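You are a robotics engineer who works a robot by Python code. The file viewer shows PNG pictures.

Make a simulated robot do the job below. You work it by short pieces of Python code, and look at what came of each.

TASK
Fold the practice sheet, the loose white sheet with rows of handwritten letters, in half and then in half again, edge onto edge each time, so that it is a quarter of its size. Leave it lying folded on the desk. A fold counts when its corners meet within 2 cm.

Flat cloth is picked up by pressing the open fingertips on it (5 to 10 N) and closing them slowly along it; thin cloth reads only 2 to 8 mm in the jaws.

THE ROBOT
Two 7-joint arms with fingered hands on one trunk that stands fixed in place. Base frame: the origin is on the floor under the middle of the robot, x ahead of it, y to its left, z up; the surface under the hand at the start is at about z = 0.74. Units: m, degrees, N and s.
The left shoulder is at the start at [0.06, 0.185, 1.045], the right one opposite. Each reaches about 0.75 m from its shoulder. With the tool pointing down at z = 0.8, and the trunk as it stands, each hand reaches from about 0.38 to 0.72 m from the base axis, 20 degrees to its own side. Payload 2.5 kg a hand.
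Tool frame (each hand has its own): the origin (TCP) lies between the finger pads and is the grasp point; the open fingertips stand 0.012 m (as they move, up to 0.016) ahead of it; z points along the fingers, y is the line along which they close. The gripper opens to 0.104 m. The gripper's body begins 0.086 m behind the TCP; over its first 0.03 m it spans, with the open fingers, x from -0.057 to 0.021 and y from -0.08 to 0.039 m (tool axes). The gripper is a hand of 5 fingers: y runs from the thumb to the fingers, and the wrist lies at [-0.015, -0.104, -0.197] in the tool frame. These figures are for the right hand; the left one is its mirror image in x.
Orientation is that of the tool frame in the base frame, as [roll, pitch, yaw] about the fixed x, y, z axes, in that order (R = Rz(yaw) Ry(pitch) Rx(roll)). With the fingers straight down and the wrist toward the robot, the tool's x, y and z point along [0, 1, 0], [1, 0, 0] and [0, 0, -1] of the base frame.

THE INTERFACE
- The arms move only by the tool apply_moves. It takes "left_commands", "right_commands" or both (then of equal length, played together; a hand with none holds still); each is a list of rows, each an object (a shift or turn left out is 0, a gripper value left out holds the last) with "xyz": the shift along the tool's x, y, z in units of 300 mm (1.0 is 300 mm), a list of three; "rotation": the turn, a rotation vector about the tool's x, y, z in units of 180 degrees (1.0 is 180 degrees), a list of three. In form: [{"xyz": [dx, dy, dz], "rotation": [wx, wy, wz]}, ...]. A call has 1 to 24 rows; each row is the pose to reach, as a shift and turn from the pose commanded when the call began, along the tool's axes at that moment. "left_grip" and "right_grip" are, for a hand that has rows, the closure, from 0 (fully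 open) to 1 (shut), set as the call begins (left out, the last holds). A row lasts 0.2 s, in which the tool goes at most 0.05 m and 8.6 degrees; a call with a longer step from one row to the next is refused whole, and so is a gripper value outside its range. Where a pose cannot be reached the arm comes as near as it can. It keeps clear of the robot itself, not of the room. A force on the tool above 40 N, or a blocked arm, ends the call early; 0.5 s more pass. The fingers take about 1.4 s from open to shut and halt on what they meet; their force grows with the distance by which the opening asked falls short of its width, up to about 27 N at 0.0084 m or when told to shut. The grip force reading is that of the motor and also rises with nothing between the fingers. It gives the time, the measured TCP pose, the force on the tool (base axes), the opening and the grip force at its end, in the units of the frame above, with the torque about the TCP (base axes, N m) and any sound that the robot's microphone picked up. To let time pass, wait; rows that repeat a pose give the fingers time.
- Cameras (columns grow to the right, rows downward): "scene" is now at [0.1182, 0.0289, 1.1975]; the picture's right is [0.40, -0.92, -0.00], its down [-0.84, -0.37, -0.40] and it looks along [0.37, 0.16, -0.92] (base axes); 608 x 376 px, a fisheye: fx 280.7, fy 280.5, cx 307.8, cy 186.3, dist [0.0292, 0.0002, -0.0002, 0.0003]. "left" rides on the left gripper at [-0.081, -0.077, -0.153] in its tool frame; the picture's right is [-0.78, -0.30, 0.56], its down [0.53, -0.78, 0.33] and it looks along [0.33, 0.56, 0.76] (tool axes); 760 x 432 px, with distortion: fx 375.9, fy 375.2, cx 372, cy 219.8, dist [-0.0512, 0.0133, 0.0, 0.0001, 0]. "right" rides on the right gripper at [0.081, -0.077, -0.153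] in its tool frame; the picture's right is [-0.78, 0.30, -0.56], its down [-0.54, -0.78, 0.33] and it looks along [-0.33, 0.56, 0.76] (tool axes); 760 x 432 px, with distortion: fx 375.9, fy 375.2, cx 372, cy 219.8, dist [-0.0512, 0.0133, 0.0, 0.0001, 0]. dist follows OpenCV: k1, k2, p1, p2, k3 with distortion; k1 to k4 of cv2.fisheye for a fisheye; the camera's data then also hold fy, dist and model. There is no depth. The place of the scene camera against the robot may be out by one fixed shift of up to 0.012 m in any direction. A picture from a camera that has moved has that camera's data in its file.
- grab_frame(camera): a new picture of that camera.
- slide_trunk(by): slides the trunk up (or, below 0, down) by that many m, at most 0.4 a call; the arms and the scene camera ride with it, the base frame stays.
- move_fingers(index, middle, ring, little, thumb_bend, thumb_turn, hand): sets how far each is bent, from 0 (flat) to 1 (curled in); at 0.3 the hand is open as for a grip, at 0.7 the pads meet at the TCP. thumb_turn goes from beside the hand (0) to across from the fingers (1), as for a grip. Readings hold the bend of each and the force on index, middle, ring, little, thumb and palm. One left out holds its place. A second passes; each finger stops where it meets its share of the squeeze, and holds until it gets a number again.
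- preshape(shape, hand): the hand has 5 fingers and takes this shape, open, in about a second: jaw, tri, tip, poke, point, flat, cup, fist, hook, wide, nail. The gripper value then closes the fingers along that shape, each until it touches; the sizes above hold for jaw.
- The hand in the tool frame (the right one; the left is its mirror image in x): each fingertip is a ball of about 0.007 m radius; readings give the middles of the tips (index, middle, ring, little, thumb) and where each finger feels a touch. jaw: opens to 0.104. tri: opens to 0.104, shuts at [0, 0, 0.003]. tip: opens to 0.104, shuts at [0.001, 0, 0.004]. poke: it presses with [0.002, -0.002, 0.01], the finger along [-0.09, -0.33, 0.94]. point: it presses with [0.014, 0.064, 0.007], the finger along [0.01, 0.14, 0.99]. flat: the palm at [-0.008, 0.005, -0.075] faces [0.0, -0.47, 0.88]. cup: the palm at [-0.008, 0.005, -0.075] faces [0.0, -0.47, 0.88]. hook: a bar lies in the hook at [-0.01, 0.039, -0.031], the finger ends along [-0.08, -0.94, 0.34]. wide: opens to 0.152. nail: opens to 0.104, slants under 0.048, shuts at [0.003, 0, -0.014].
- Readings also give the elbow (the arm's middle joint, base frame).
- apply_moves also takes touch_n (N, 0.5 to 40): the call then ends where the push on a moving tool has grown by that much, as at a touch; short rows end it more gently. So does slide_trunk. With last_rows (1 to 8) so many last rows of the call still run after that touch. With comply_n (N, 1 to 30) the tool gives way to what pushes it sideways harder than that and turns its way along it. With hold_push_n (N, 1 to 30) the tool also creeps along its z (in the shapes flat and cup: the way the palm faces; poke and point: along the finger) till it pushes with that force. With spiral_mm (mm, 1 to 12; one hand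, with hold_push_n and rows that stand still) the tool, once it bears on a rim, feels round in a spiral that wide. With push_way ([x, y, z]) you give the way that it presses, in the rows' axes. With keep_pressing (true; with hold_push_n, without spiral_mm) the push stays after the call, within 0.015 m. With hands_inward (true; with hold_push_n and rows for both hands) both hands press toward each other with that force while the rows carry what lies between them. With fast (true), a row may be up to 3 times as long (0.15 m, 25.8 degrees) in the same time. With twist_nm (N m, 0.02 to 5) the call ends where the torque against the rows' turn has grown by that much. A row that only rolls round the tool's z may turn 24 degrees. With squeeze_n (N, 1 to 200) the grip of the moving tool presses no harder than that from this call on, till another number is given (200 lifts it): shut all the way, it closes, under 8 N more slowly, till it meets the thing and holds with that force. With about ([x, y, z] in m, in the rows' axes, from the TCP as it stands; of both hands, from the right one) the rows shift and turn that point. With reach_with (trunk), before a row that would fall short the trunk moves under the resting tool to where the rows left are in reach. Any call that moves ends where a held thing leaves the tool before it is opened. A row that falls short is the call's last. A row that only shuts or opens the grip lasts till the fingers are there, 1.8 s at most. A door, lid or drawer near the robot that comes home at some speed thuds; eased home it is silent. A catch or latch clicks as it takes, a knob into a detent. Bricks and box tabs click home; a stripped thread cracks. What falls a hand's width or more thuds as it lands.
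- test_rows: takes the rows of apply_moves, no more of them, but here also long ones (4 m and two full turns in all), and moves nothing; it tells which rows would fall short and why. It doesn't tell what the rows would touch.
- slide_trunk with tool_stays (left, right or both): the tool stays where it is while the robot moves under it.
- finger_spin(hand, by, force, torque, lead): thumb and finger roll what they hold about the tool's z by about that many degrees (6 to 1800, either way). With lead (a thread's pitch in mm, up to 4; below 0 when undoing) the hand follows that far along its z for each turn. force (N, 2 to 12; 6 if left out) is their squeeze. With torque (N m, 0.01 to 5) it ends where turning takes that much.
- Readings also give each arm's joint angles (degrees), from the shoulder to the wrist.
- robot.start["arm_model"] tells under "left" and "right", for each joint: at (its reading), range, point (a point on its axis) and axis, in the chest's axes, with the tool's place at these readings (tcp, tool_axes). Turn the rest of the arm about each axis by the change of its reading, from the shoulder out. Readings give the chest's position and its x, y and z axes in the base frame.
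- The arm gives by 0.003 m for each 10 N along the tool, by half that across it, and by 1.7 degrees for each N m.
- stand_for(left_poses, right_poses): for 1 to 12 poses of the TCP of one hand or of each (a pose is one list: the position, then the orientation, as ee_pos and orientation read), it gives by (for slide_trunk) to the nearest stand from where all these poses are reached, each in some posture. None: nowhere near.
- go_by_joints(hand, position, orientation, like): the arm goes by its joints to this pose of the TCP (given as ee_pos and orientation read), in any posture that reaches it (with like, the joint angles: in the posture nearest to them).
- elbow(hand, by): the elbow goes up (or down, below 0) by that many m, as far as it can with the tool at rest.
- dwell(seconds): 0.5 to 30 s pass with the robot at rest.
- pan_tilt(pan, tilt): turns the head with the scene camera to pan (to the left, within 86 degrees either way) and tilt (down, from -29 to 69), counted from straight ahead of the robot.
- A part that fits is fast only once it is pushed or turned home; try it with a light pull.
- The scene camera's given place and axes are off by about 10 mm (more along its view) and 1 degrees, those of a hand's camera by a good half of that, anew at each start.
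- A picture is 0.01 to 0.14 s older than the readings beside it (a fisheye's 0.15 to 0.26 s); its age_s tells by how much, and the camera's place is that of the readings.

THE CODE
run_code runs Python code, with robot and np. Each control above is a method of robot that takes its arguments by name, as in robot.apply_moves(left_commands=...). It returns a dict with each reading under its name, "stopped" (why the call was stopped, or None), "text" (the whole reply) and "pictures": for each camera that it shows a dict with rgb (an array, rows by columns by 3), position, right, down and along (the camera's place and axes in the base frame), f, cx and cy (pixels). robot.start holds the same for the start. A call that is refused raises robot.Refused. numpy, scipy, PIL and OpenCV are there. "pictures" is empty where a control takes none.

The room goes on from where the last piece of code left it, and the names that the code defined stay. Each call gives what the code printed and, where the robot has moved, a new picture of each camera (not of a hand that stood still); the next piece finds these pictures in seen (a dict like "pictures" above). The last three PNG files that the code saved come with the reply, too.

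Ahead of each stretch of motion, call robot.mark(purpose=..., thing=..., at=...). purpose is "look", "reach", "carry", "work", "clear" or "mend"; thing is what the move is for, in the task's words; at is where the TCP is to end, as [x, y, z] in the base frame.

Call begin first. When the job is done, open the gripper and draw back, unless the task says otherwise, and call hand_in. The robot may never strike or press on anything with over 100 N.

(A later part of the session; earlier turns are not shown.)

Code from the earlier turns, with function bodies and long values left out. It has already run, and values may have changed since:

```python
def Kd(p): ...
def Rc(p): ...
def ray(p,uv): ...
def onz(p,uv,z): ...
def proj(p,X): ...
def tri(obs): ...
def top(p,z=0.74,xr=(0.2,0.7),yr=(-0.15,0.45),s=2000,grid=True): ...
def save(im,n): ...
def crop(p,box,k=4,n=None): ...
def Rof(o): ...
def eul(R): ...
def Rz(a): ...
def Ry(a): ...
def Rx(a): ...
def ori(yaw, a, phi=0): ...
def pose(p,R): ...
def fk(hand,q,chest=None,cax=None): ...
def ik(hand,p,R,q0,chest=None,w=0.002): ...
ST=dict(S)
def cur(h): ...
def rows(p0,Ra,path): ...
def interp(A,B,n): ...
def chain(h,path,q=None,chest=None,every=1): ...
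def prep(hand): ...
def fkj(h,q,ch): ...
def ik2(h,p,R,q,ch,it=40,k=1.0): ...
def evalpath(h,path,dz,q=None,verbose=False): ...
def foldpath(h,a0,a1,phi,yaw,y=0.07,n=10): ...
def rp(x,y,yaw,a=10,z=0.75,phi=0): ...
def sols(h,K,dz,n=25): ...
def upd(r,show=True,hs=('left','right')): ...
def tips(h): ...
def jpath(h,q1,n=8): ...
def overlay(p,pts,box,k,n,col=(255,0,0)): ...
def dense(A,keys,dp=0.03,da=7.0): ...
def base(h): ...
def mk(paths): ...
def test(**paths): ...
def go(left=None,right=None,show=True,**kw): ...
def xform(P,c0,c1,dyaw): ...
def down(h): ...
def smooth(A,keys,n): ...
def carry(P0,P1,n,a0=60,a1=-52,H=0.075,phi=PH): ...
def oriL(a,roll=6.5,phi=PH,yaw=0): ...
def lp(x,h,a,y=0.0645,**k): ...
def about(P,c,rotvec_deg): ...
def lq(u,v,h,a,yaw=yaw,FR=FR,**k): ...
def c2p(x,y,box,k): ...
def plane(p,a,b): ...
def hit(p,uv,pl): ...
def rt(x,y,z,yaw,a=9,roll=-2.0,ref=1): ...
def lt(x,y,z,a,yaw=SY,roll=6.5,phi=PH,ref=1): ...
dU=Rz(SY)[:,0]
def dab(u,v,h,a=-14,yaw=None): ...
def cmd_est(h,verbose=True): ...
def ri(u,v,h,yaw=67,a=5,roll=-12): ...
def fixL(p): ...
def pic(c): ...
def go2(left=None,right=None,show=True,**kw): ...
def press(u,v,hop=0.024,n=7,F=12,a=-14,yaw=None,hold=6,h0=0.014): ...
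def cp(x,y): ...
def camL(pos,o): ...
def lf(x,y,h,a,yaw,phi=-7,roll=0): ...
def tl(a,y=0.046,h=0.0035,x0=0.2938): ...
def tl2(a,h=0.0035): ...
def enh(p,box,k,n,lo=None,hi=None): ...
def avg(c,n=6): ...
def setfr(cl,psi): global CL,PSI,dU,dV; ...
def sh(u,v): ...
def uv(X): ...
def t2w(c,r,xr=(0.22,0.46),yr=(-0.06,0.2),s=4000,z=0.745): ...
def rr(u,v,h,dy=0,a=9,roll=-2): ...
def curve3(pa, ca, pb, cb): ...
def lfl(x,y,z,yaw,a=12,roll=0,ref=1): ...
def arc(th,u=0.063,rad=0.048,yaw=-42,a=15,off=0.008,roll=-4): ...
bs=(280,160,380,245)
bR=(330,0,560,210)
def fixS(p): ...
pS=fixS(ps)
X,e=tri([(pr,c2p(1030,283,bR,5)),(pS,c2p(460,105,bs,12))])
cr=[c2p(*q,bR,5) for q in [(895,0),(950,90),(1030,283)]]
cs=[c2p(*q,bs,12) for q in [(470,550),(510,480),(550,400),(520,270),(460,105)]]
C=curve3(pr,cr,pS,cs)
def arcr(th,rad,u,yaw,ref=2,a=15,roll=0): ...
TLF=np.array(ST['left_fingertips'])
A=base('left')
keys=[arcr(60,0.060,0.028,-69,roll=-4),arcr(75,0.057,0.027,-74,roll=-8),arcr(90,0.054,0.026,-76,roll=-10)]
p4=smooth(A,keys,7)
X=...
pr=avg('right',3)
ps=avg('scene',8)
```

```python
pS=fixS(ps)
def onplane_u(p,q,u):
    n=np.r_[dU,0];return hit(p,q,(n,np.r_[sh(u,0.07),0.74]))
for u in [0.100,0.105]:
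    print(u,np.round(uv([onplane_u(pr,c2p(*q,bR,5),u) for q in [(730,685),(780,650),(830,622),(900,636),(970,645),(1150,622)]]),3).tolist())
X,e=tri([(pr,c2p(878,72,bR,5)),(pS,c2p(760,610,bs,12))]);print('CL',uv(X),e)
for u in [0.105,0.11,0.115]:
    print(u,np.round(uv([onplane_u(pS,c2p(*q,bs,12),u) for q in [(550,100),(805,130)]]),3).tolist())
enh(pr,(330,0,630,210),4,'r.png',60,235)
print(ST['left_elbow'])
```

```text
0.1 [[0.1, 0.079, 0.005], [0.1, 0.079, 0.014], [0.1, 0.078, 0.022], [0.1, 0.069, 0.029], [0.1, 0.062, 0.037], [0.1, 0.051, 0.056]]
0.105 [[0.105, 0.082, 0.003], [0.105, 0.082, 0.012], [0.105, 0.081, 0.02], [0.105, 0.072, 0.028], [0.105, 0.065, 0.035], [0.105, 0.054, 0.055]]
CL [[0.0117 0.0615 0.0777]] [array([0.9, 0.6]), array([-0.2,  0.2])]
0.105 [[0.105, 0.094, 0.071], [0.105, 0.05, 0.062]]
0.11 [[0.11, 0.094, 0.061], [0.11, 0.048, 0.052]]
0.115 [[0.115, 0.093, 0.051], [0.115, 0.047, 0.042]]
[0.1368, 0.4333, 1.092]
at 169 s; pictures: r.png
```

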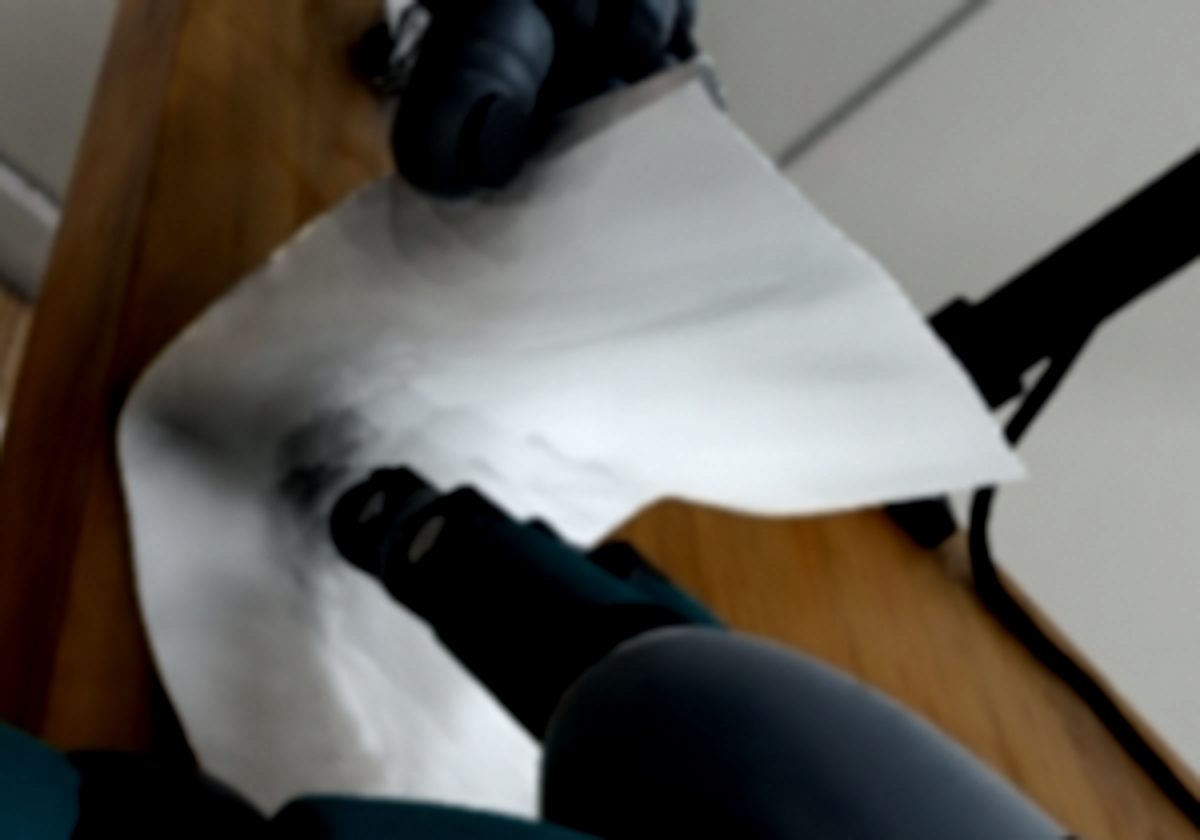

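```python
A=base('left')
keys=[arcr(103,0.053,0.024,-80,roll=-12),arcr(116,0.053,0.022,-84,roll=-14)]
p5=smooth(A,keys,5)
for P in p5:
    X=P[0]+TLF@P[1].T;print(np.round(uv(X)[:4],3).tolist(),np.round(X[3],3))
t=robot.test_rows(**mk({'left':p5+[arcr(140,0.053,0.018,-80,roll=-10),arcr(170,0.053,0.014,-75,roll=-8)]}));print(t['text'])
robot.mark(purpose='work',thing='practice sheet: turn the left half over the middle line',at=[float(v) for v in p5[-1][0]])
r=go2(left=p5)
print(uv(tips('left'))[:4],ST['left_elbow']);print(uv(tips('right'))[:3],ST['right_wrist_force'])
pl=pic('left');pr=avg('right',3);ps=avg('scene',8)
bs=(290,160,390,245);crop(ps,bs,12,'s.png');bR=(330,0,630,230);enh(pr,bR,4,'r.png',40,235)
```

```text
[[-0.018, 0.08, 0.062], [0.002, 0.065, 0.056], [0.025, 0.072, 0.053], [0.051, 0.09, 0.055]] [0.322 0.077 0.795]
[[-0.019, 0.076, 0.062], [0.001, 0.06, 0.055], [0.024, 0.066, 0.052], [0.051, 0.084, 0.054]] [0.324 0.071 0.794]
[[-0.019, 0.072, 0.061], [-0.0, 0.055, 0.054], [0.024, 0.061, 0.051], [0.051, 0.078, 0.052]] [0.326 0.065 0.792]
[[-0.019, 0.068, 0.06], [-0.001, 0.051, 0.052], [0.023, 0.056, 0.049], [0.05, 0.072, 0.05]] [0.328 0.06  0.79 ]
[[-0.02, 0.065, 0.059], [-0.002, 0.048, 0.051], [0.022, 0.052, 0.048], [0.05, 0.068, 0.048]] [0.329 0.056 0.788]
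every row is in reach
left fingertips at the last pose, as now bent (base frame): [[0.269, -0.01, 0.757], [0.294, -0.015, 0.75], [0.312, 0.001, 0.749], [0.328, 0.029, 0.752], [0.232, 0.025, 0.772]]
stopped: None t 170.6 chest [0.0012, 0.0001, 1.1682]
left [0.2564, 0.1121, 0.7499] [165.1, 14.5, 5.9] F [0.9, 0.7, -0.3] w 0.0961 g 0.1 ff [0.1, 0.0, 0.1, 0.1, 0.0, 0.0] q [53.6, 61.6, -105.5, 101.5, -39.7, 31.3, 88.8]
[[-0.0193  0.0644  0.0598]
 [-0.0014  0.0472  0.0519]
 [ 0.0203  0.0511  0.0484]
 [ 0.0505  0.0665  0.0487]] [0.1754, 0.4156, 1.0777]
[[0.0434 0.0668 0.0077]
 [0.0682 0.0654 0.0084]
 [0.0798 0.044  0.0083]] [-2.2, -1.2, 8.8]
at 171 s; pictures: scene, left, s.png, r.png
```

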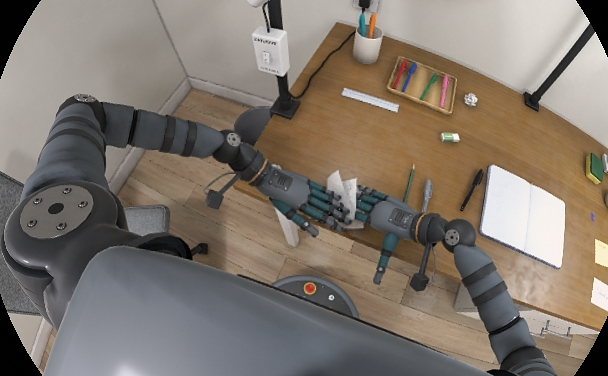

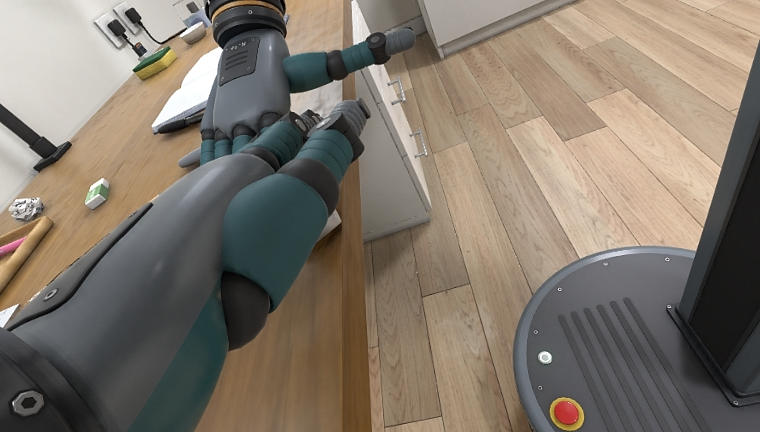

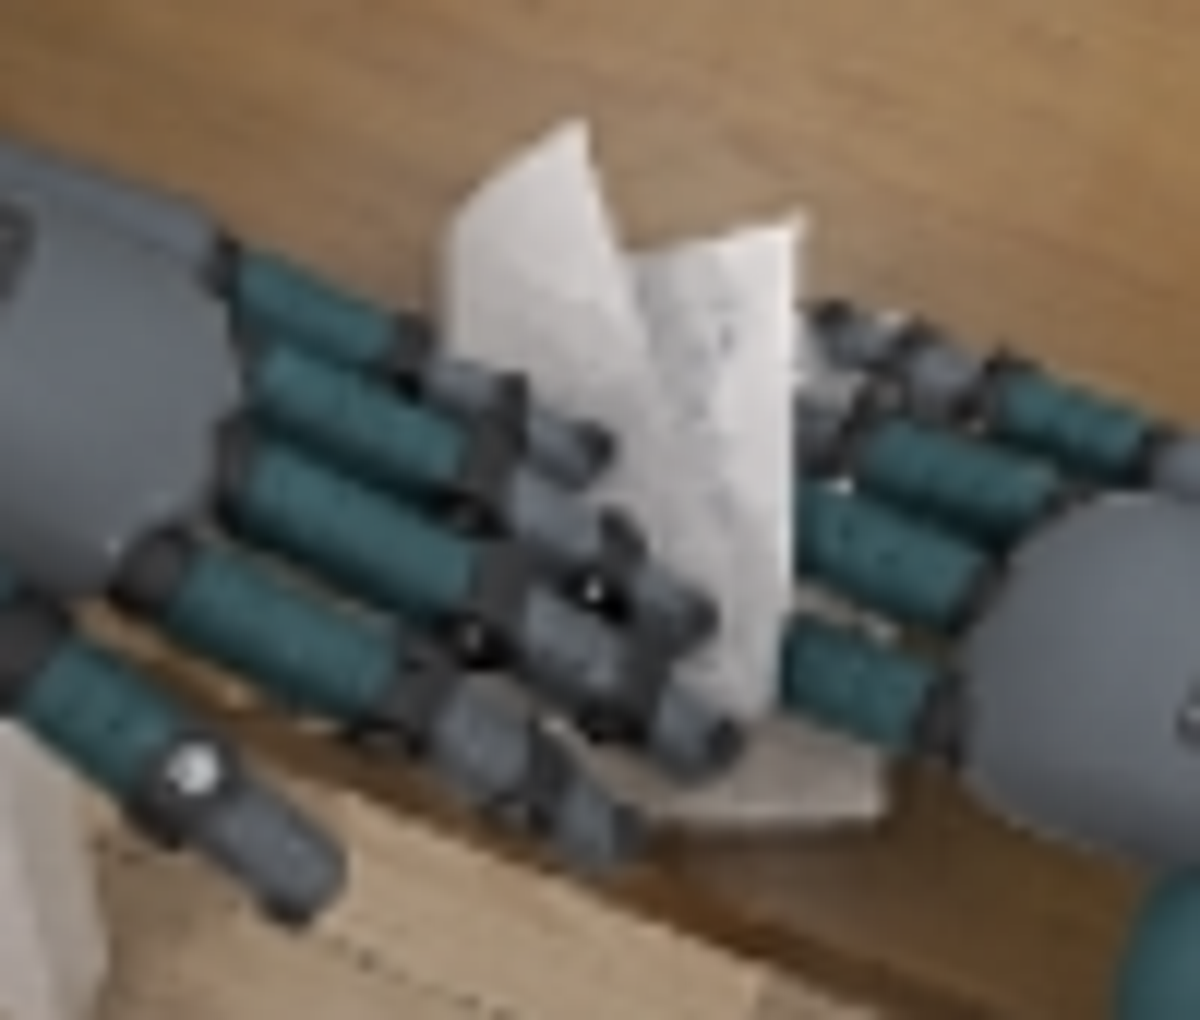

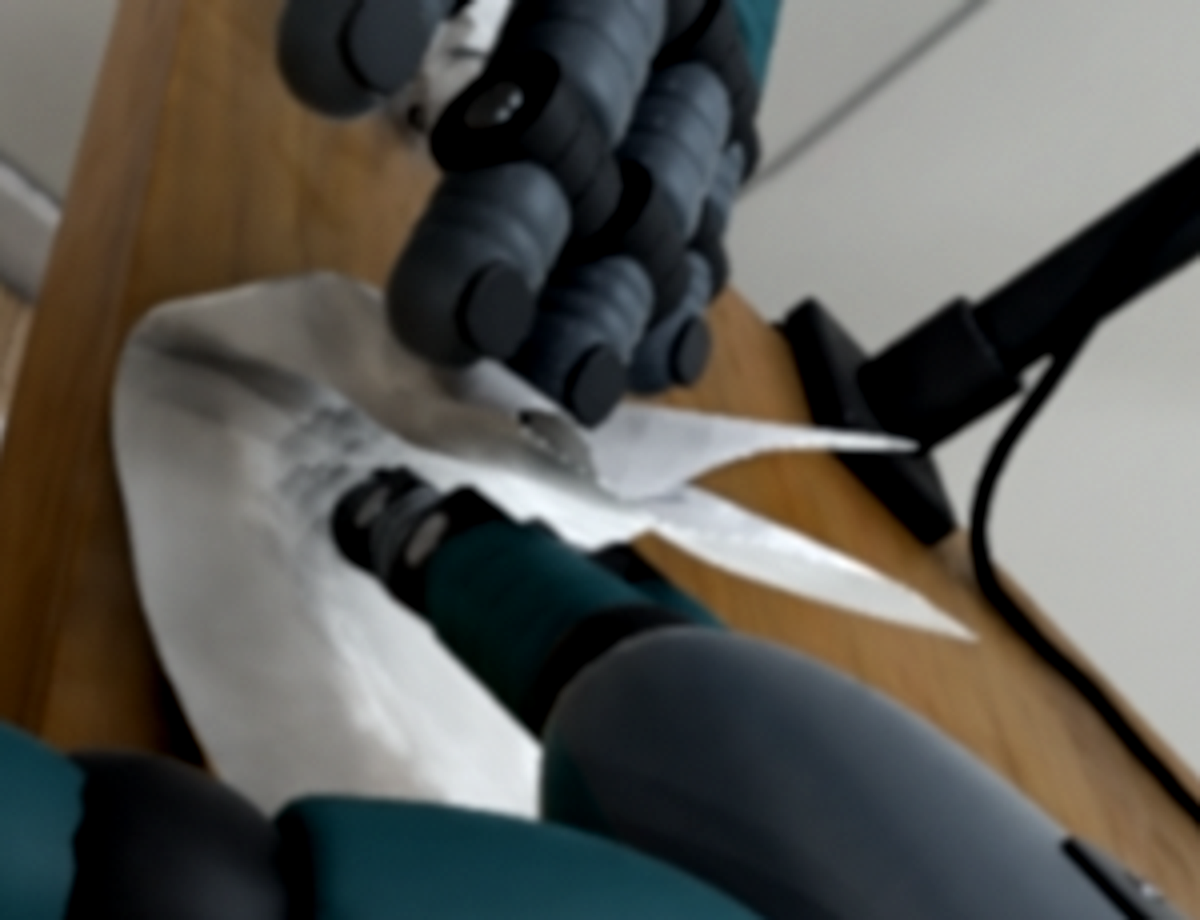

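```python
pS=fixS(ps)
for nm,a,b in [('CL',(620,498),(765,715)),('LL',(922,446),(582,120)),('UL',(980,638),(802,212))]:
    X,e=tri([(pr,c2p(*a,bR,4)),(pS,c2p(*b,bs,12))]);print(nm,uv(X),e)
for u in [-0.002,0.004]:
    print(u,np.round(uv([onplane_u(pr,c2p(*q,bR,4),u) for q in [(140,600),(113,400),(125,340),(160,305),(330,272),(385,295),(470,365),(560,420),(620,498)]])[:,1:],3).tolist())
print('inner far',np.round(uv([onplane_u(pr,c2p(*q,bR,4),0.104) for q in [(595,548),(645,530),(740,580),(860,612),(980,638)]])[:,1:],3).tolist())
print('outer far (right cam)',np.round(uv([onplane_u(pr,c2p(*q,bR,4),0.104) for q in [(630,403),(750,422),(850,432),(922,446)]])[:,1:],3).tolist())
print('outer far (scene)',np.round(uv([onplane_u(pS,c2p(*q,bs,12),0.105) for q in [(448,300),(452,220),(510,165),(582,120)]])[:,1:],3).tolist())
```

```text
CL [[0.0092 0.0311 0.0482]] [array([-14.5,  -9.9]), array([ 2.7, -2.4])]
LL [[0.1101 0.0657 0.057 ]] [array([-2.2, -1.4]), array([ 0.6, -0.4])]
UL [[0.0942 0.0269 0.0554]] [array([-2.7, -1.9]), array([ 0.7, -0.4])]
-0.002 [[0.046, -0.005], [0.076, -0.001], [0.082, 0.004], [0.082, 0.011], [0.064, 0.036], [0.055, 0.042], [0.039, 0.048], [0.027, 0.054], [0.015, 0.057]]
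0.004 [[0.051, -0.011], [0.083, -0.007], [0.09, -0.001], [0.089, 0.006], [0.07, 0.033], [0.061, 0.038], [0.045, 0.045], [0.031, 0.052], [0.019, 0.054]]
inner far [[0.08, 0.005], [0.077, 0.015], [0.059, 0.026], [0.043, 0.041], [0.029, 0.054]]
outer far (right cam) [[0.1, 0.021], [0.082, 0.038], [0.07, 0.051], [0.061, 0.059]]
outer far (scene) [[0.086, -0.013], [0.088, 0.023], [0.079, 0.047], [0.068, 0.065]]
at 171 s; pictures: none, as the robot has not moved
```

```python
A=base('left')
keys=[arcr(90,0.056,0.024,-74,roll=-9),arcr(62,0.060,0.024,-60,roll=-3),arcr(42,0.064,0.026,-48,roll=0)]
p6=smooth(A,keys,8)
for P in p6:
    X=P[0]+TLF@P[1].T;print(np.round(uv(X)[:4],3).tolist(),np.round(X[3],3))
test(left=p6)
robot.mark(purpose='reach',thing='practice sheet: open side of the standing half, near the fold line',at=[float(v) for v in p6[-1][0]])
r=go2(left=p6)
print(uv(tips('left'))[:4],ST['left_elbow']);print(uv(tips('right'))[:3],ST['right_wrist_force'])
pl=pic('left');pr=avg('right',3);ps=avg('scene',8)
bs=(280,160,380,245);crop(ps,bs,12,'s.png');bR=(330,0,630,230);enh(pr,bR,4,'r.png',40,235);crop(pl,(150,30,450,260),4,'l.png');
```

```text
[[-0.02, 0.07, 0.061], [-0.001, 0.054, 0.054], [0.023, 0.059, 0.051], [0.05, 0.076, 0.052]] [0.326 0.064 0.792]
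[[-0.02, 0.077, 0.063], [0.0, 0.062, 0.057], [0.024, 0.069, 0.054], [0.05, 0.088, 0.056]] [0.321 0.074 0.796]
[[-0.02, 0.084, 0.063], [0.001, 0.071, 0.058], [0.024, 0.08, 0.057], [0.048, 0.101, 0.06]] [0.315 0.086 0.8  ]
[[-0.021, 0.091, 0.061], [0.002, 0.08, 0.057], [0.024, 0.091, 0.056], [0.046, 0.114, 0.06]] [0.307 0.098 0.8  ]
[[-0.021, 0.097, 0.057], [0.003, 0.089, 0.053], [0.024, 0.102, 0.054], [0.043, 0.127, 0.059]] [0.301 0.108 0.799]
[[-0.02, 0.102, 0.052], [0.005, 0.096, 0.049], [0.025, 0.111, 0.05], [0.042, 0.137, 0.055]] [0.295 0.117 0.795]
[[-0.018, 0.106, 0.047], [0.007, 0.101, 0.044], [0.025, 0.118, 0.046], [0.04, 0.145, 0.052]] [0.291 0.124 0.792]
[[-0.017, 0.109, 0.043], [0.009, 0.106, 0.041], [0.026, 0.123, 0.043], [0.039, 0.152, 0.049]] [0.287 0.13  0.789]
every row is in reach
left fingertips at the last pose, as now bent (base frame): [[0.252, 0.068, 0.784], [0.277, 0.075, 0.78], [0.286, 0.097, 0.783], [0.287, 0.13, 0.789], [0.202, 0.081, 0.795]]
stopped: None t 172.9 chest [-0.0007, 0.0008, 1.1687]
left [0.2033, 0.1392, 0.734] [165.2, 0.7, 41.7] F [-0.1, -0.3, 0.2] w 0.0961 g 0.0 ff [0.0, 0.1, 0.0, 0.0, 0.0, 0.1] q [-39.4, 63.7, -29.6, 123.1, -26.9, -6.2, 51.5]
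[[-0.0168  0.1074  0.0425]
 [ 0.009   0.1037  0.0399]
 [ 0.0245  0.1203  0.0413]
 [ 0.0392  0.1501  0.0475]] [-0.0067, 0.4214, 1.0565]
[[0.0432 0.067  0.0075]
 [0.0679 0.0656 0.0082]
 [0.0795 0.0442 0.0081]] [-0.9, -1.3, 8.9]
at 173 s; pictures: scene, left, s.png, r.png, l.png
```

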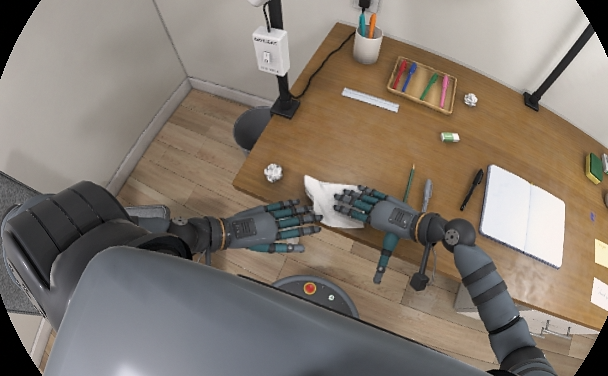

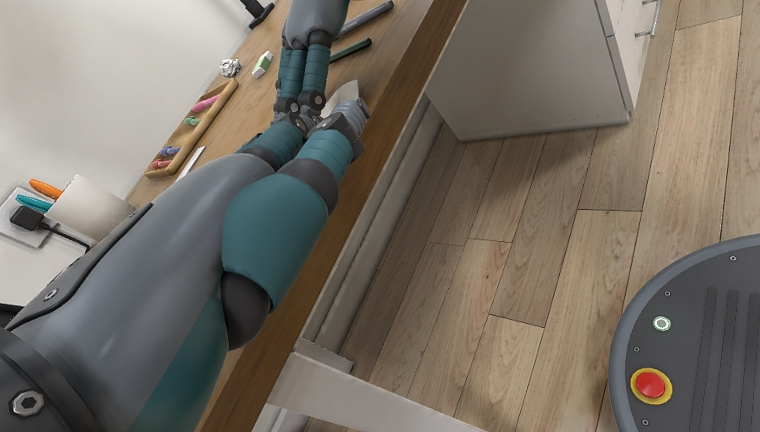

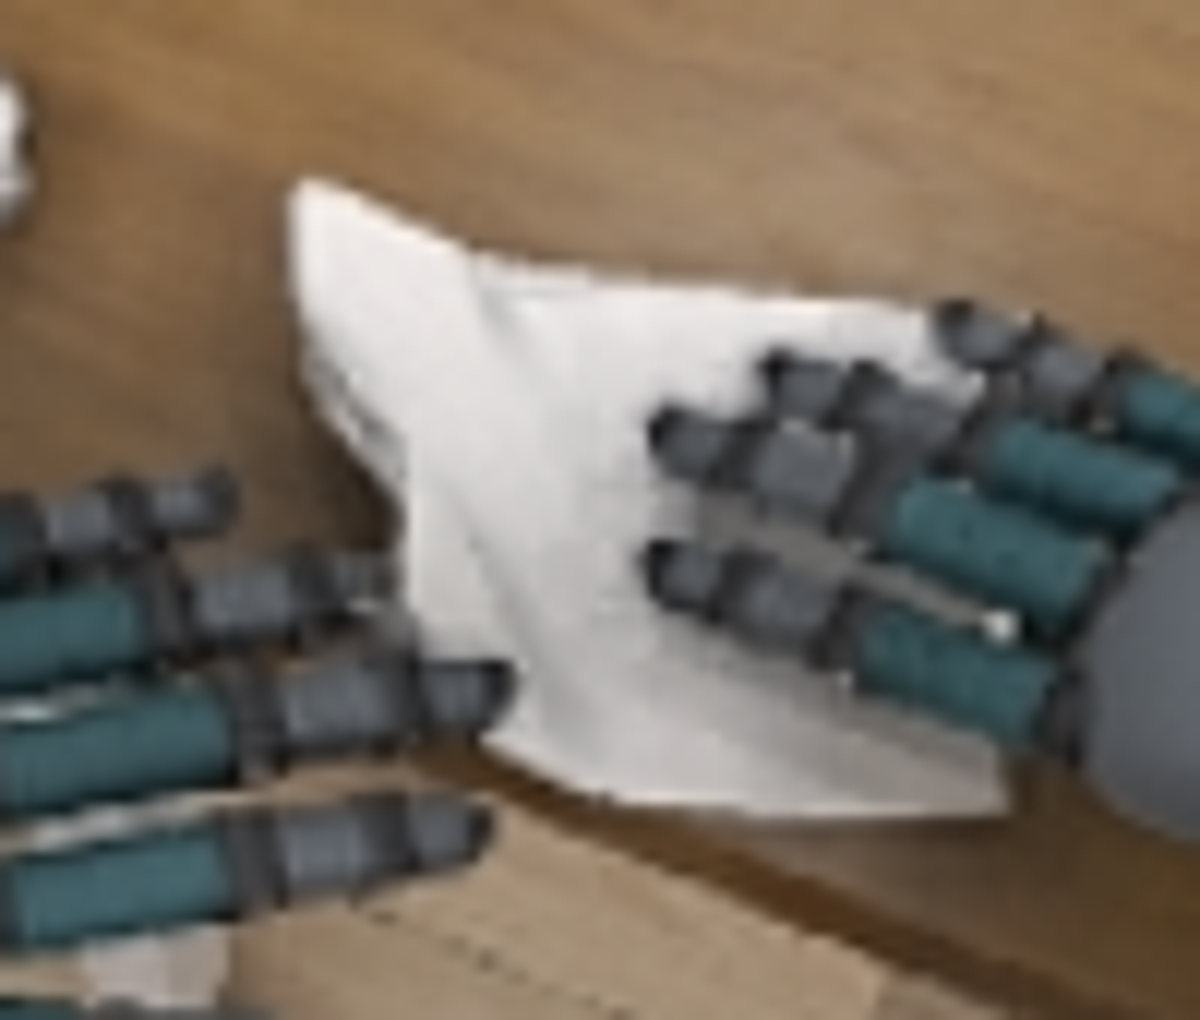

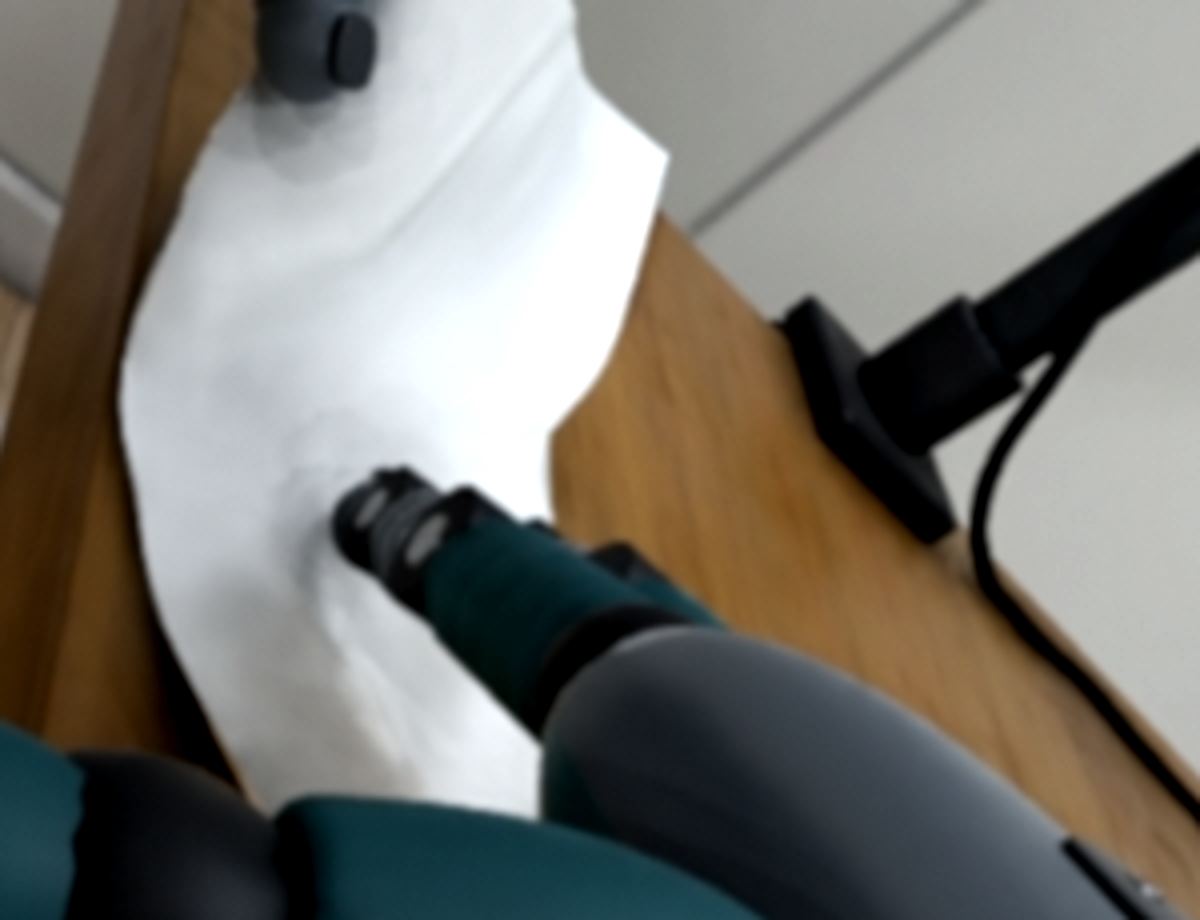

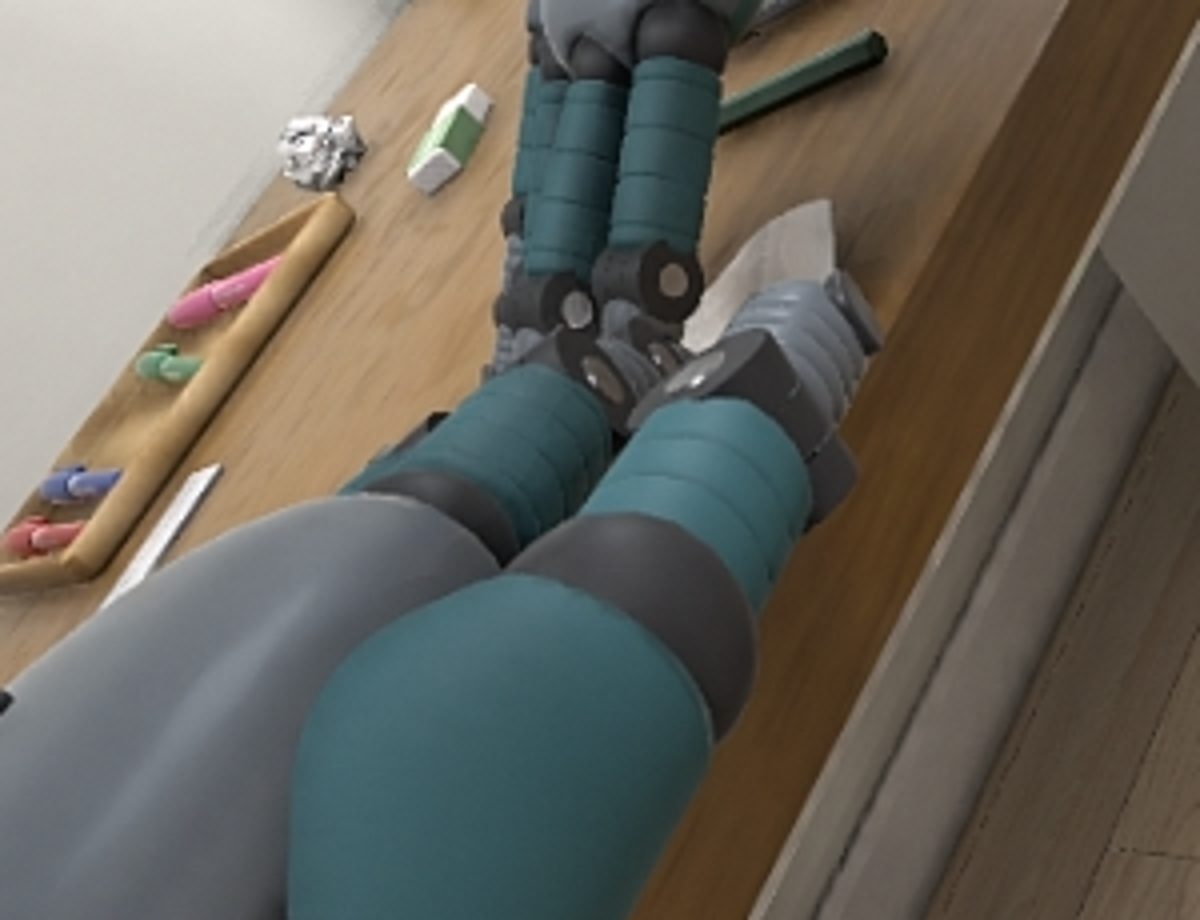

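```python
def lm(u,v,h,yaw=-38,a=15,roll=0,ref=1): return lfl(*sh(u,v),0.74+h,yaw,a=a,roll=roll,ref=ref)
A=base('left')
keys=[lm(0.0,0.128,0.043,-47),lm(0.002,0.162,0.042,-44),lm(0.034,0.176,0.028,-40),lm(0.060,0.172,0.016,-38)]
p7=smooth(A,keys,10)
for P in p7:
    X=P[0]+TLF@P[1].T;print(np.round(uv(X)[:4],3).tolist(),np.round(X[3],3))
test(left=p7)
robot.mark(purpose='reach',thing='practice sheet: middle of the left edge',at=[float(v) for v in p7[-1][0]])
r=go2(left=p7)
print(uv(tips('left'))[:4],ST['left_elbow']);print(uv(tips('right'))[:3],ST['right_wrist_force'])
pl=avg('left',3);pr=avg('right',3);ps=avg('scene',8)
bs=(270,160,370,245);crop(ps,bs,12,'s.png');bR=(330,0,630,230);enh(pr,bR,4,'r.png',40,235);bL=(180,20,420,200);crop(pl,bL,5,'l.png');
```

```text
[[-0.02, 0.116, 0.044], [0.006, 0.113, 0.042], [0.023, 0.13, 0.043], [0.036, 0.159, 0.05]] [0.281 0.135 0.79 ]
[[-0.024, 0.125, 0.045], [0.002, 0.122, 0.043], [0.019, 0.139, 0.044], [0.031, 0.168, 0.05]] [0.274 0.142 0.79 ]
[[-0.027, 0.137, 0.046], [-0.002, 0.134, 0.043], [0.015, 0.152, 0.045], [0.027, 0.181, 0.051]] [0.265 0.152 0.791]
[[-0.028, 0.151, 0.046], [-0.002, 0.149, 0.044], [0.014, 0.167, 0.045], [0.026, 0.197, 0.052]] [0.258 0.166 0.792]
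[[-0.023, 0.164, 0.044], [0.003, 0.163, 0.042], [0.019, 0.182, 0.043], [0.029, 0.211, 0.05]] [0.256 0.181 0.79 ]
[[-0.01, 0.172, 0.038], [0.016, 0.172, 0.036], [0.031, 0.191, 0.038], [0.04, 0.221, 0.044]] [0.263 0.194 0.784]
[[0.005, 0.175, 0.032], [0.031, 0.176, 0.03], [0.045, 0.195, 0.031], [0.054, 0.225, 0.037]] [0.274 0.203 0.777]
[[0.017, 0.175, 0.026], [0.043, 0.176, 0.024], [0.057, 0.195, 0.026], [0.066, 0.226, 0.032]] [0.284 0.208 0.772]
[[0.027, 0.173, 0.022], [0.053, 0.174, 0.019], [0.067, 0.194, 0.021], [0.075, 0.224, 0.027]] [0.293 0.21  0.767]
[[0.034, 0.17, 0.018], [0.06, 0.172, 0.016], [0.074, 0.192, 0.018], [0.082, 0.223, 0.024]] [0.3   0.211 0.764]
every row is in reach
left fingertips at the last pose, as now bent (base frame): [[0.276, 0.145, 0.758], [0.299, 0.156, 0.756], [0.304, 0.179, 0.757], [0.3, 0.211, 0.763], [0.224, 0.149, 0.77]]
stopped: None t 175.3 chest [-0.0006, 0.0009, 1.1687]
left [0.2145, 0.2081, 0.7124] [165.1, 0.7, 51.9] F [-0.2, 0.5, 1.1] w 0.0961 g 0.0 ff [0.0, 0.0, 0.0, 0.0, 0.0, 0.0] q [-51.5, 55.3, -10.4, 112.7, -26.9, 5.2, 53.0]
[[0.034  0.1717 0.021 ]
 [0.0601 0.1727 0.0185]
 [0.0725 0.1917 0.0199]
 [0.0816 0.2237 0.026 ]] [-0.0535, 0.4043, 1.0554]
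[[0.0431 0.0671 0.0075]
 [0.0678 0.0656 0.0082]
 [0.0794 0.0443 0.0082]] [-1.3, -1.3, 9.6]
at 175 s; pictures: scene, left, s.png, r.png, l.png
```

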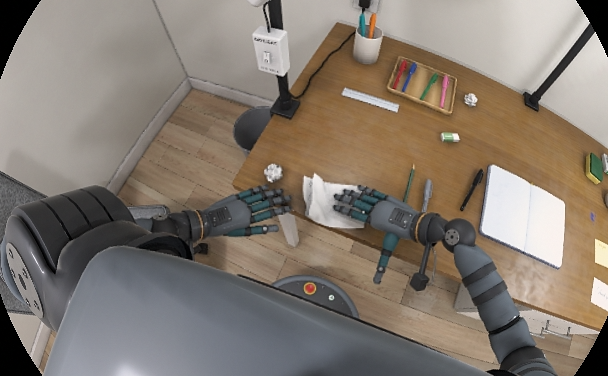

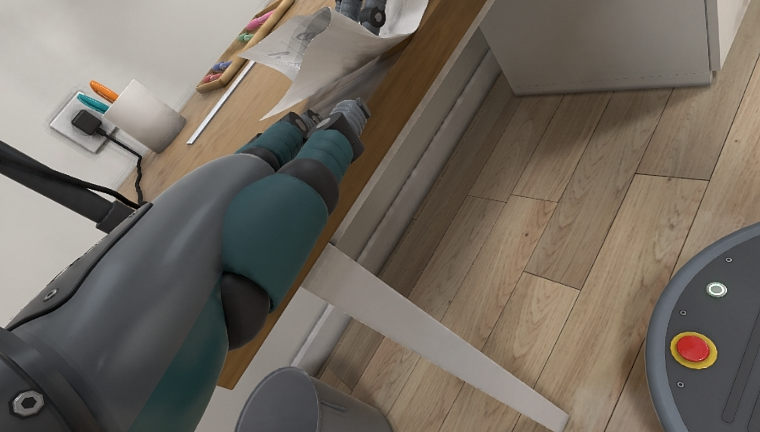

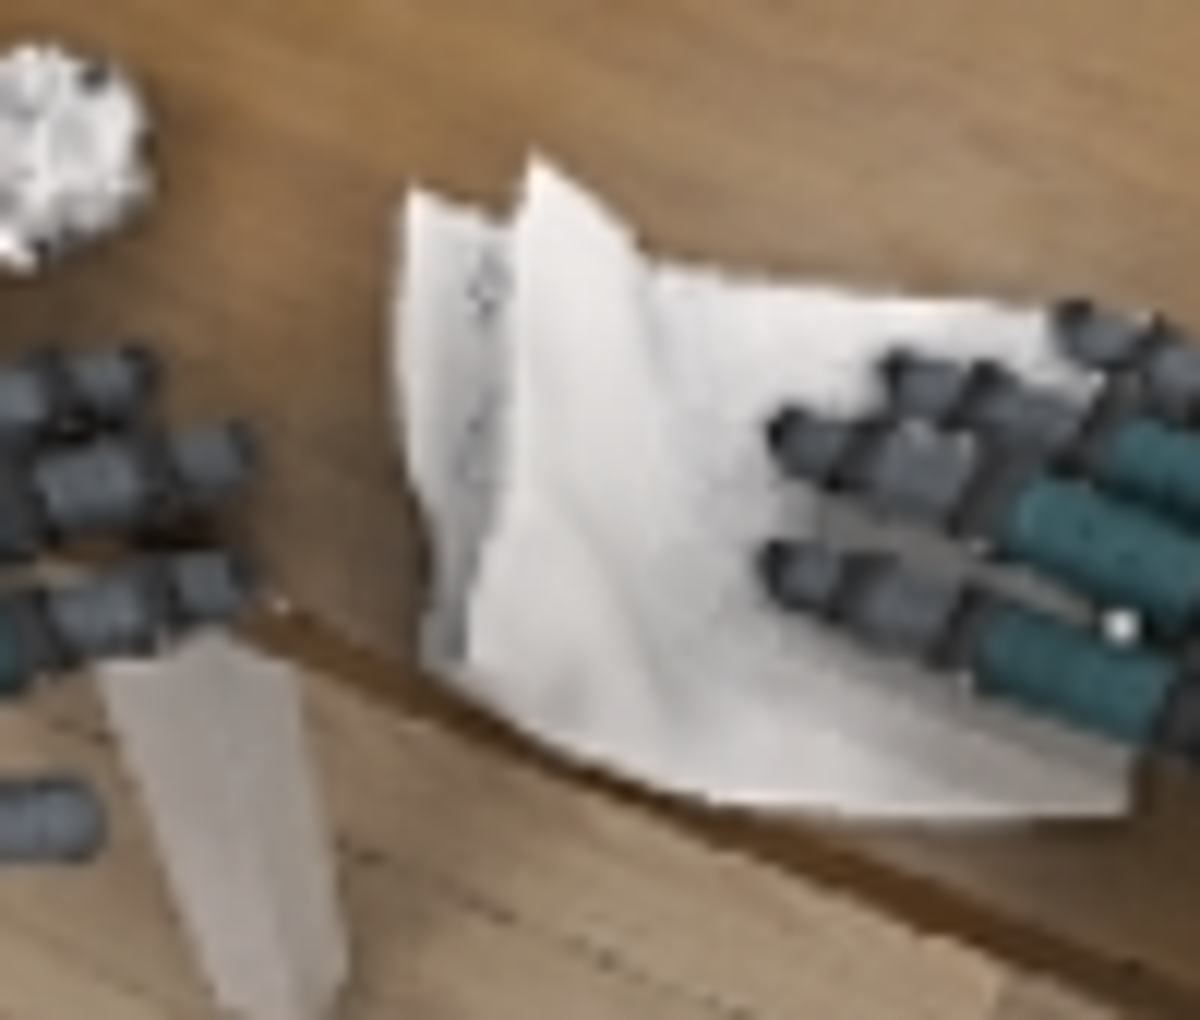

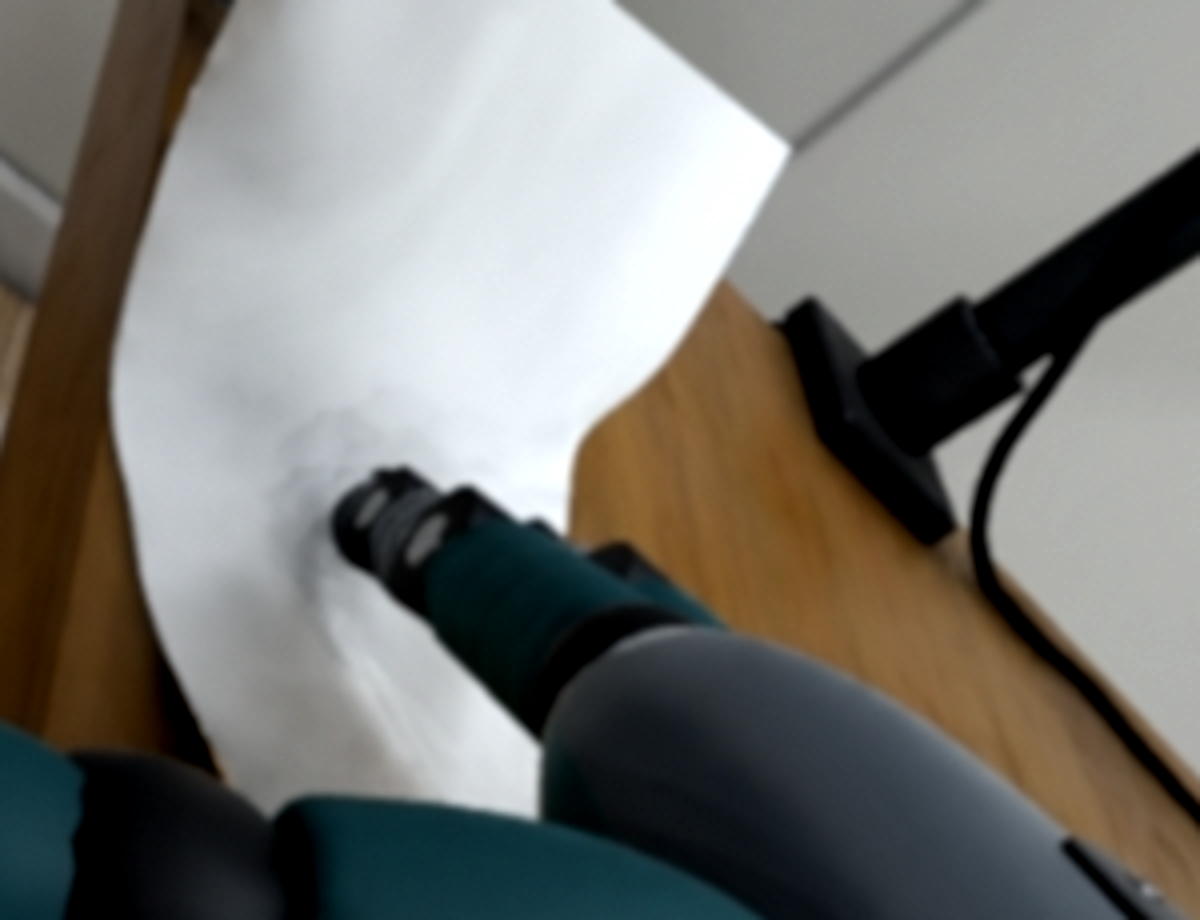

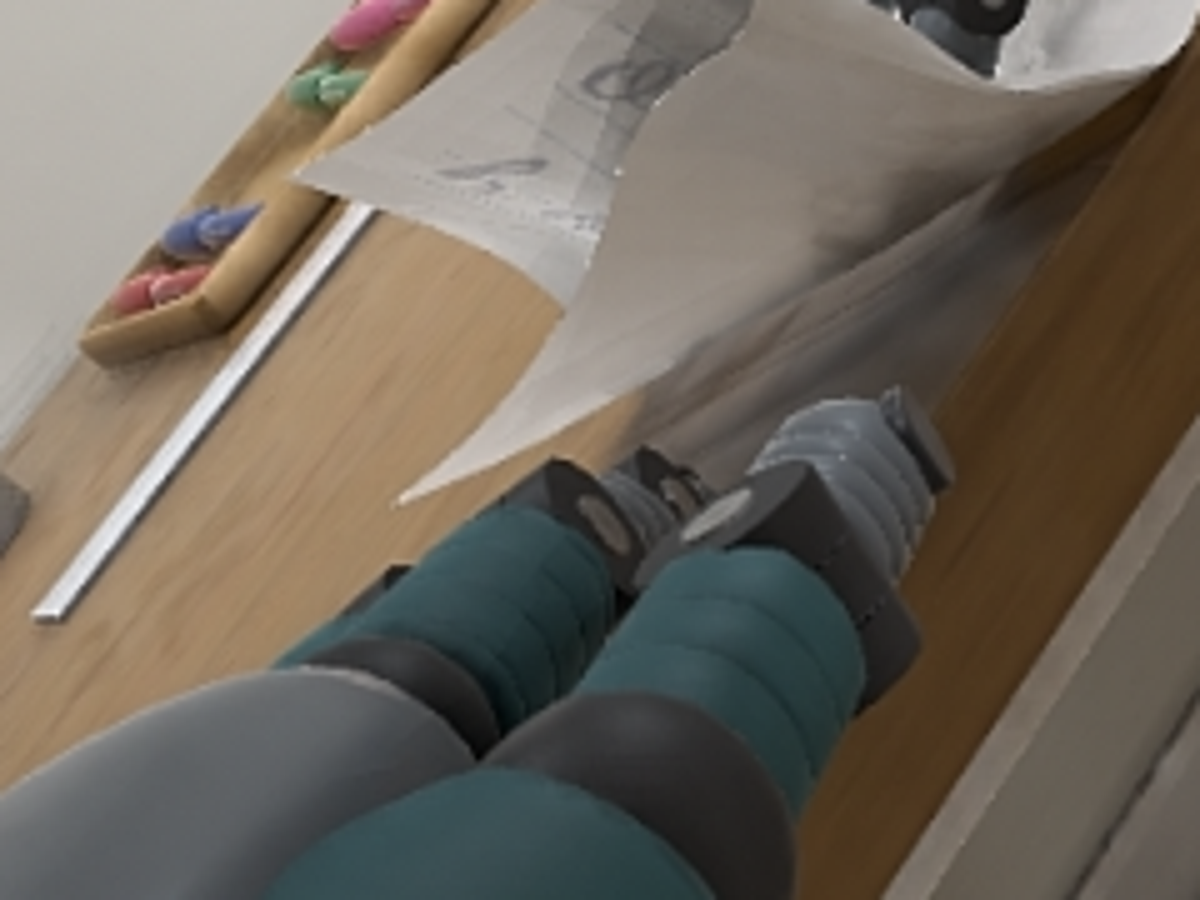

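```python
pS=fixS(ps)
X,e=tri([(pl,c2p(398,503,bL,5)),(pS,c2p(412,185,bs,12))]);print('LL',uv(X),e)
X,e=tri([(pl,c2p(292,178,bL,5)),(pS,c2p(535,150,bs,12)),(pr,c2p(792,150,bR,4))]);print('UL',uv(X),e)
cl=[c2p(*q,bL,5) for q in [(398,503),(490,420),(565,310),(610,210),(660,105),(740,35)]]
cs=[c2p(*q,bs,12) for q in [(412,185),(398,320),(408,460),(432,560),(422,660)]]
C=curve3(pl,cl,pS,cs);print(np.c_[uv(C[:,:3]),C[:,3]])
print(ST['left_fingertips'])
```

```text
LL [[0.1081 0.1397 0.0274]] [array([ 0.2, -0.1]), array([-0.1, -0.1])]
UL [[0.0982 0.117  0.0644]] [array([1.1, 0.9]), array([ 0.3, -0.3]), array([ 0. , -1.7])]
[[0.1081 0.1397 0.0274 0.4485]
 [0.0785 0.1409 0.0316 0.016 ]
 [0.0555 0.1386 0.0379 0.0745]
 [0.0406 0.136  0.0442 0.062 ]
 [0.0265 0.1332 0.05   0.0631]
 [0.0109 0.1341 0.0514 0.02  ]]
[[-0.0119, 0.0954, -0.0248], [0.0112, 0.1066, -0.0195], [0.0314, 0.097, -0.0237], [0.0552, 0.0763, -0.0359], [-0.0413, 0.0568, -0.0465]]
at 175 s; pictures: none, as the robot has not moved
```

```python
TLF=np.array(ST['left_fingertips'])
def pol(th,rad,u=0.070,yaw=-38,a=15,roll=2):
    t=np.radians(th);return lm(u,0.0755+rad*np.cos(t),rad*np.sin(t),yaw,a,roll)
A=base('left')
keys=[lm(0.068,0.148,0.0125,roll=1),pol(20,0.056),pol(45,0.056),pol(70,0.054),pol(95,0.052),pol(114,0.051)]
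p8=smooth(A,keys,17)
for P in p8:
    X=P[0]+TLF@P[1].T;print(np.round(uv(X)[:3],3).tolist(),np.round(X[3],3))
test(left=p8)
robot.mark(purpose='work',thing='practice sheet: turn the left half over the middle line',at=[float(v) for v in p8[-1][0]])
r=go2(left=p8)
print(uv(tips('left'))[:4],ST['left_elbow']);print(uv(tips('right'))[:3],ST['right_wrist_force'])
pl=avg('left',3);pr=avg('right',3);ps=avg('scene',8)
bs=(290,160,390,245);crop(ps,bs,12,'s.png');bR=(330,0,630,230);enh(pr,bR,4,'r.png',40,235);bL=(200,40,440,260);crop(pl,bL,5,'l.png');
```

```text
[[0.036, 0.166, 0.017], [0.062, 0.167, 0.015], [0.074, 0.186, 0.016]] [0.304 0.207 0.763]
[[0.038, 0.16, 0.016], [0.064, 0.161, 0.014], [0.077, 0.18, 0.015]] [0.308 0.203 0.762]
[[0.04, 0.154, 0.015], [0.066, 0.155, 0.013], [0.079, 0.174, 0.014]] [0.312 0.198 0.761]
[[0.042, 0.146, 0.014], [0.068, 0.147, 0.013], [0.08, 0.166, 0.014]] [0.317 0.191 0.761]
[[0.043, 0.137, 0.016], [0.069, 0.138, 0.014], [0.082, 0.157, 0.016]] [0.321 0.184 0.763]
[[0.044, 0.129, 0.019], [0.07, 0.13, 0.018], [0.082, 0.149, 0.02]] [0.324 0.176 0.767]
[[0.044, 0.123, 0.026], [0.07, 0.124, 0.024], [0.082, 0.143, 0.027]] [0.327 0.17  0.774]
[[0.044, 0.118, 0.034], [0.07, 0.119, 0.033], [0.082, 0.138, 0.035]] [0.329 0.166 0.783]
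[[0.044, 0.113, 0.042], [0.07, 0.114, 0.041], [0.082, 0.133, 0.043]] [0.331 0.161 0.791]
[[0.044, 0.105, 0.048], [0.07, 0.106, 0.047], [0.082, 0.125, 0.049]] [0.333 0.154 0.796]
[[0.044, 0.096, 0.051], [0.07, 0.097, 0.05], [0.082, 0.116, 0.052]] [0.337 0.146 0.799]
[[0.044, 0.087, 0.053], [0.07, 0.088, 0.052], [0.082, 0.107, 0.054]] [0.34  0.137 0.801]
[[0.044, 0.079, 0.054], [0.07, 0.08, 0.053], [0.082, 0.099, 0.055]] [0.343 0.129 0.802]
[[0.044, 0.071, 0.053], [0.07, 0.072, 0.052], [0.082, 0.091, 0.054]] [0.346 0.122 0.802]
[[0.044, 0.064, 0.052], [0.07, 0.065, 0.05], [0.082, 0.084, 0.053]] [0.349 0.116 0.8  ]
[[0.044, 0.059, 0.05], [0.07, 0.06, 0.048], [0.082, 0.079, 0.051]] [0.351 0.111 0.798]
[[0.044, 0.054, 0.048], [0.07, 0.055, 0.047], [0.082, 0.074, 0.049]] [0.353 0.106 0.796]
every row is in reach
left fingertips at the last pose, as now bent (base frame): [[0.329, 0.04, 0.788], [0.352, 0.052, 0.786], [0.357, 0.074, 0.789], [0.353, 0.107, 0.795], [0.277, 0.044, 0.799]]
stopped: None t 179.2 chest [-0.0003, 0.0006, 1.1687]
left [0.2691, 0.1029, 0.7402] [165.3, -1.7, 51.9] F [-0.5, -0.6, -0.3] w 0.0961 g 0.1 ff [0.1, 0.0, 0.0, 0.0, 0.0, 0.1] q [-19.4, 53.9, -42.7, 124.2, -15.6, -25.8, 43.3]
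[[0.0436 0.0526 0.048 ]
 [0.0697 0.0536 0.0464]
 [0.082  0.0726 0.0486]
 [0.091  0.1044 0.0559]] [0.0186, 0.3967, 1.0023]
[[0.0434 0.0669 0.0074]
 [0.0681 0.0655 0.008 ]
 [0.0797 0.0441 0.0079]] [-0.7, -0.7, 9.4]
at 179 s; pictures: scene, left, s.png, r.png, l.png
```

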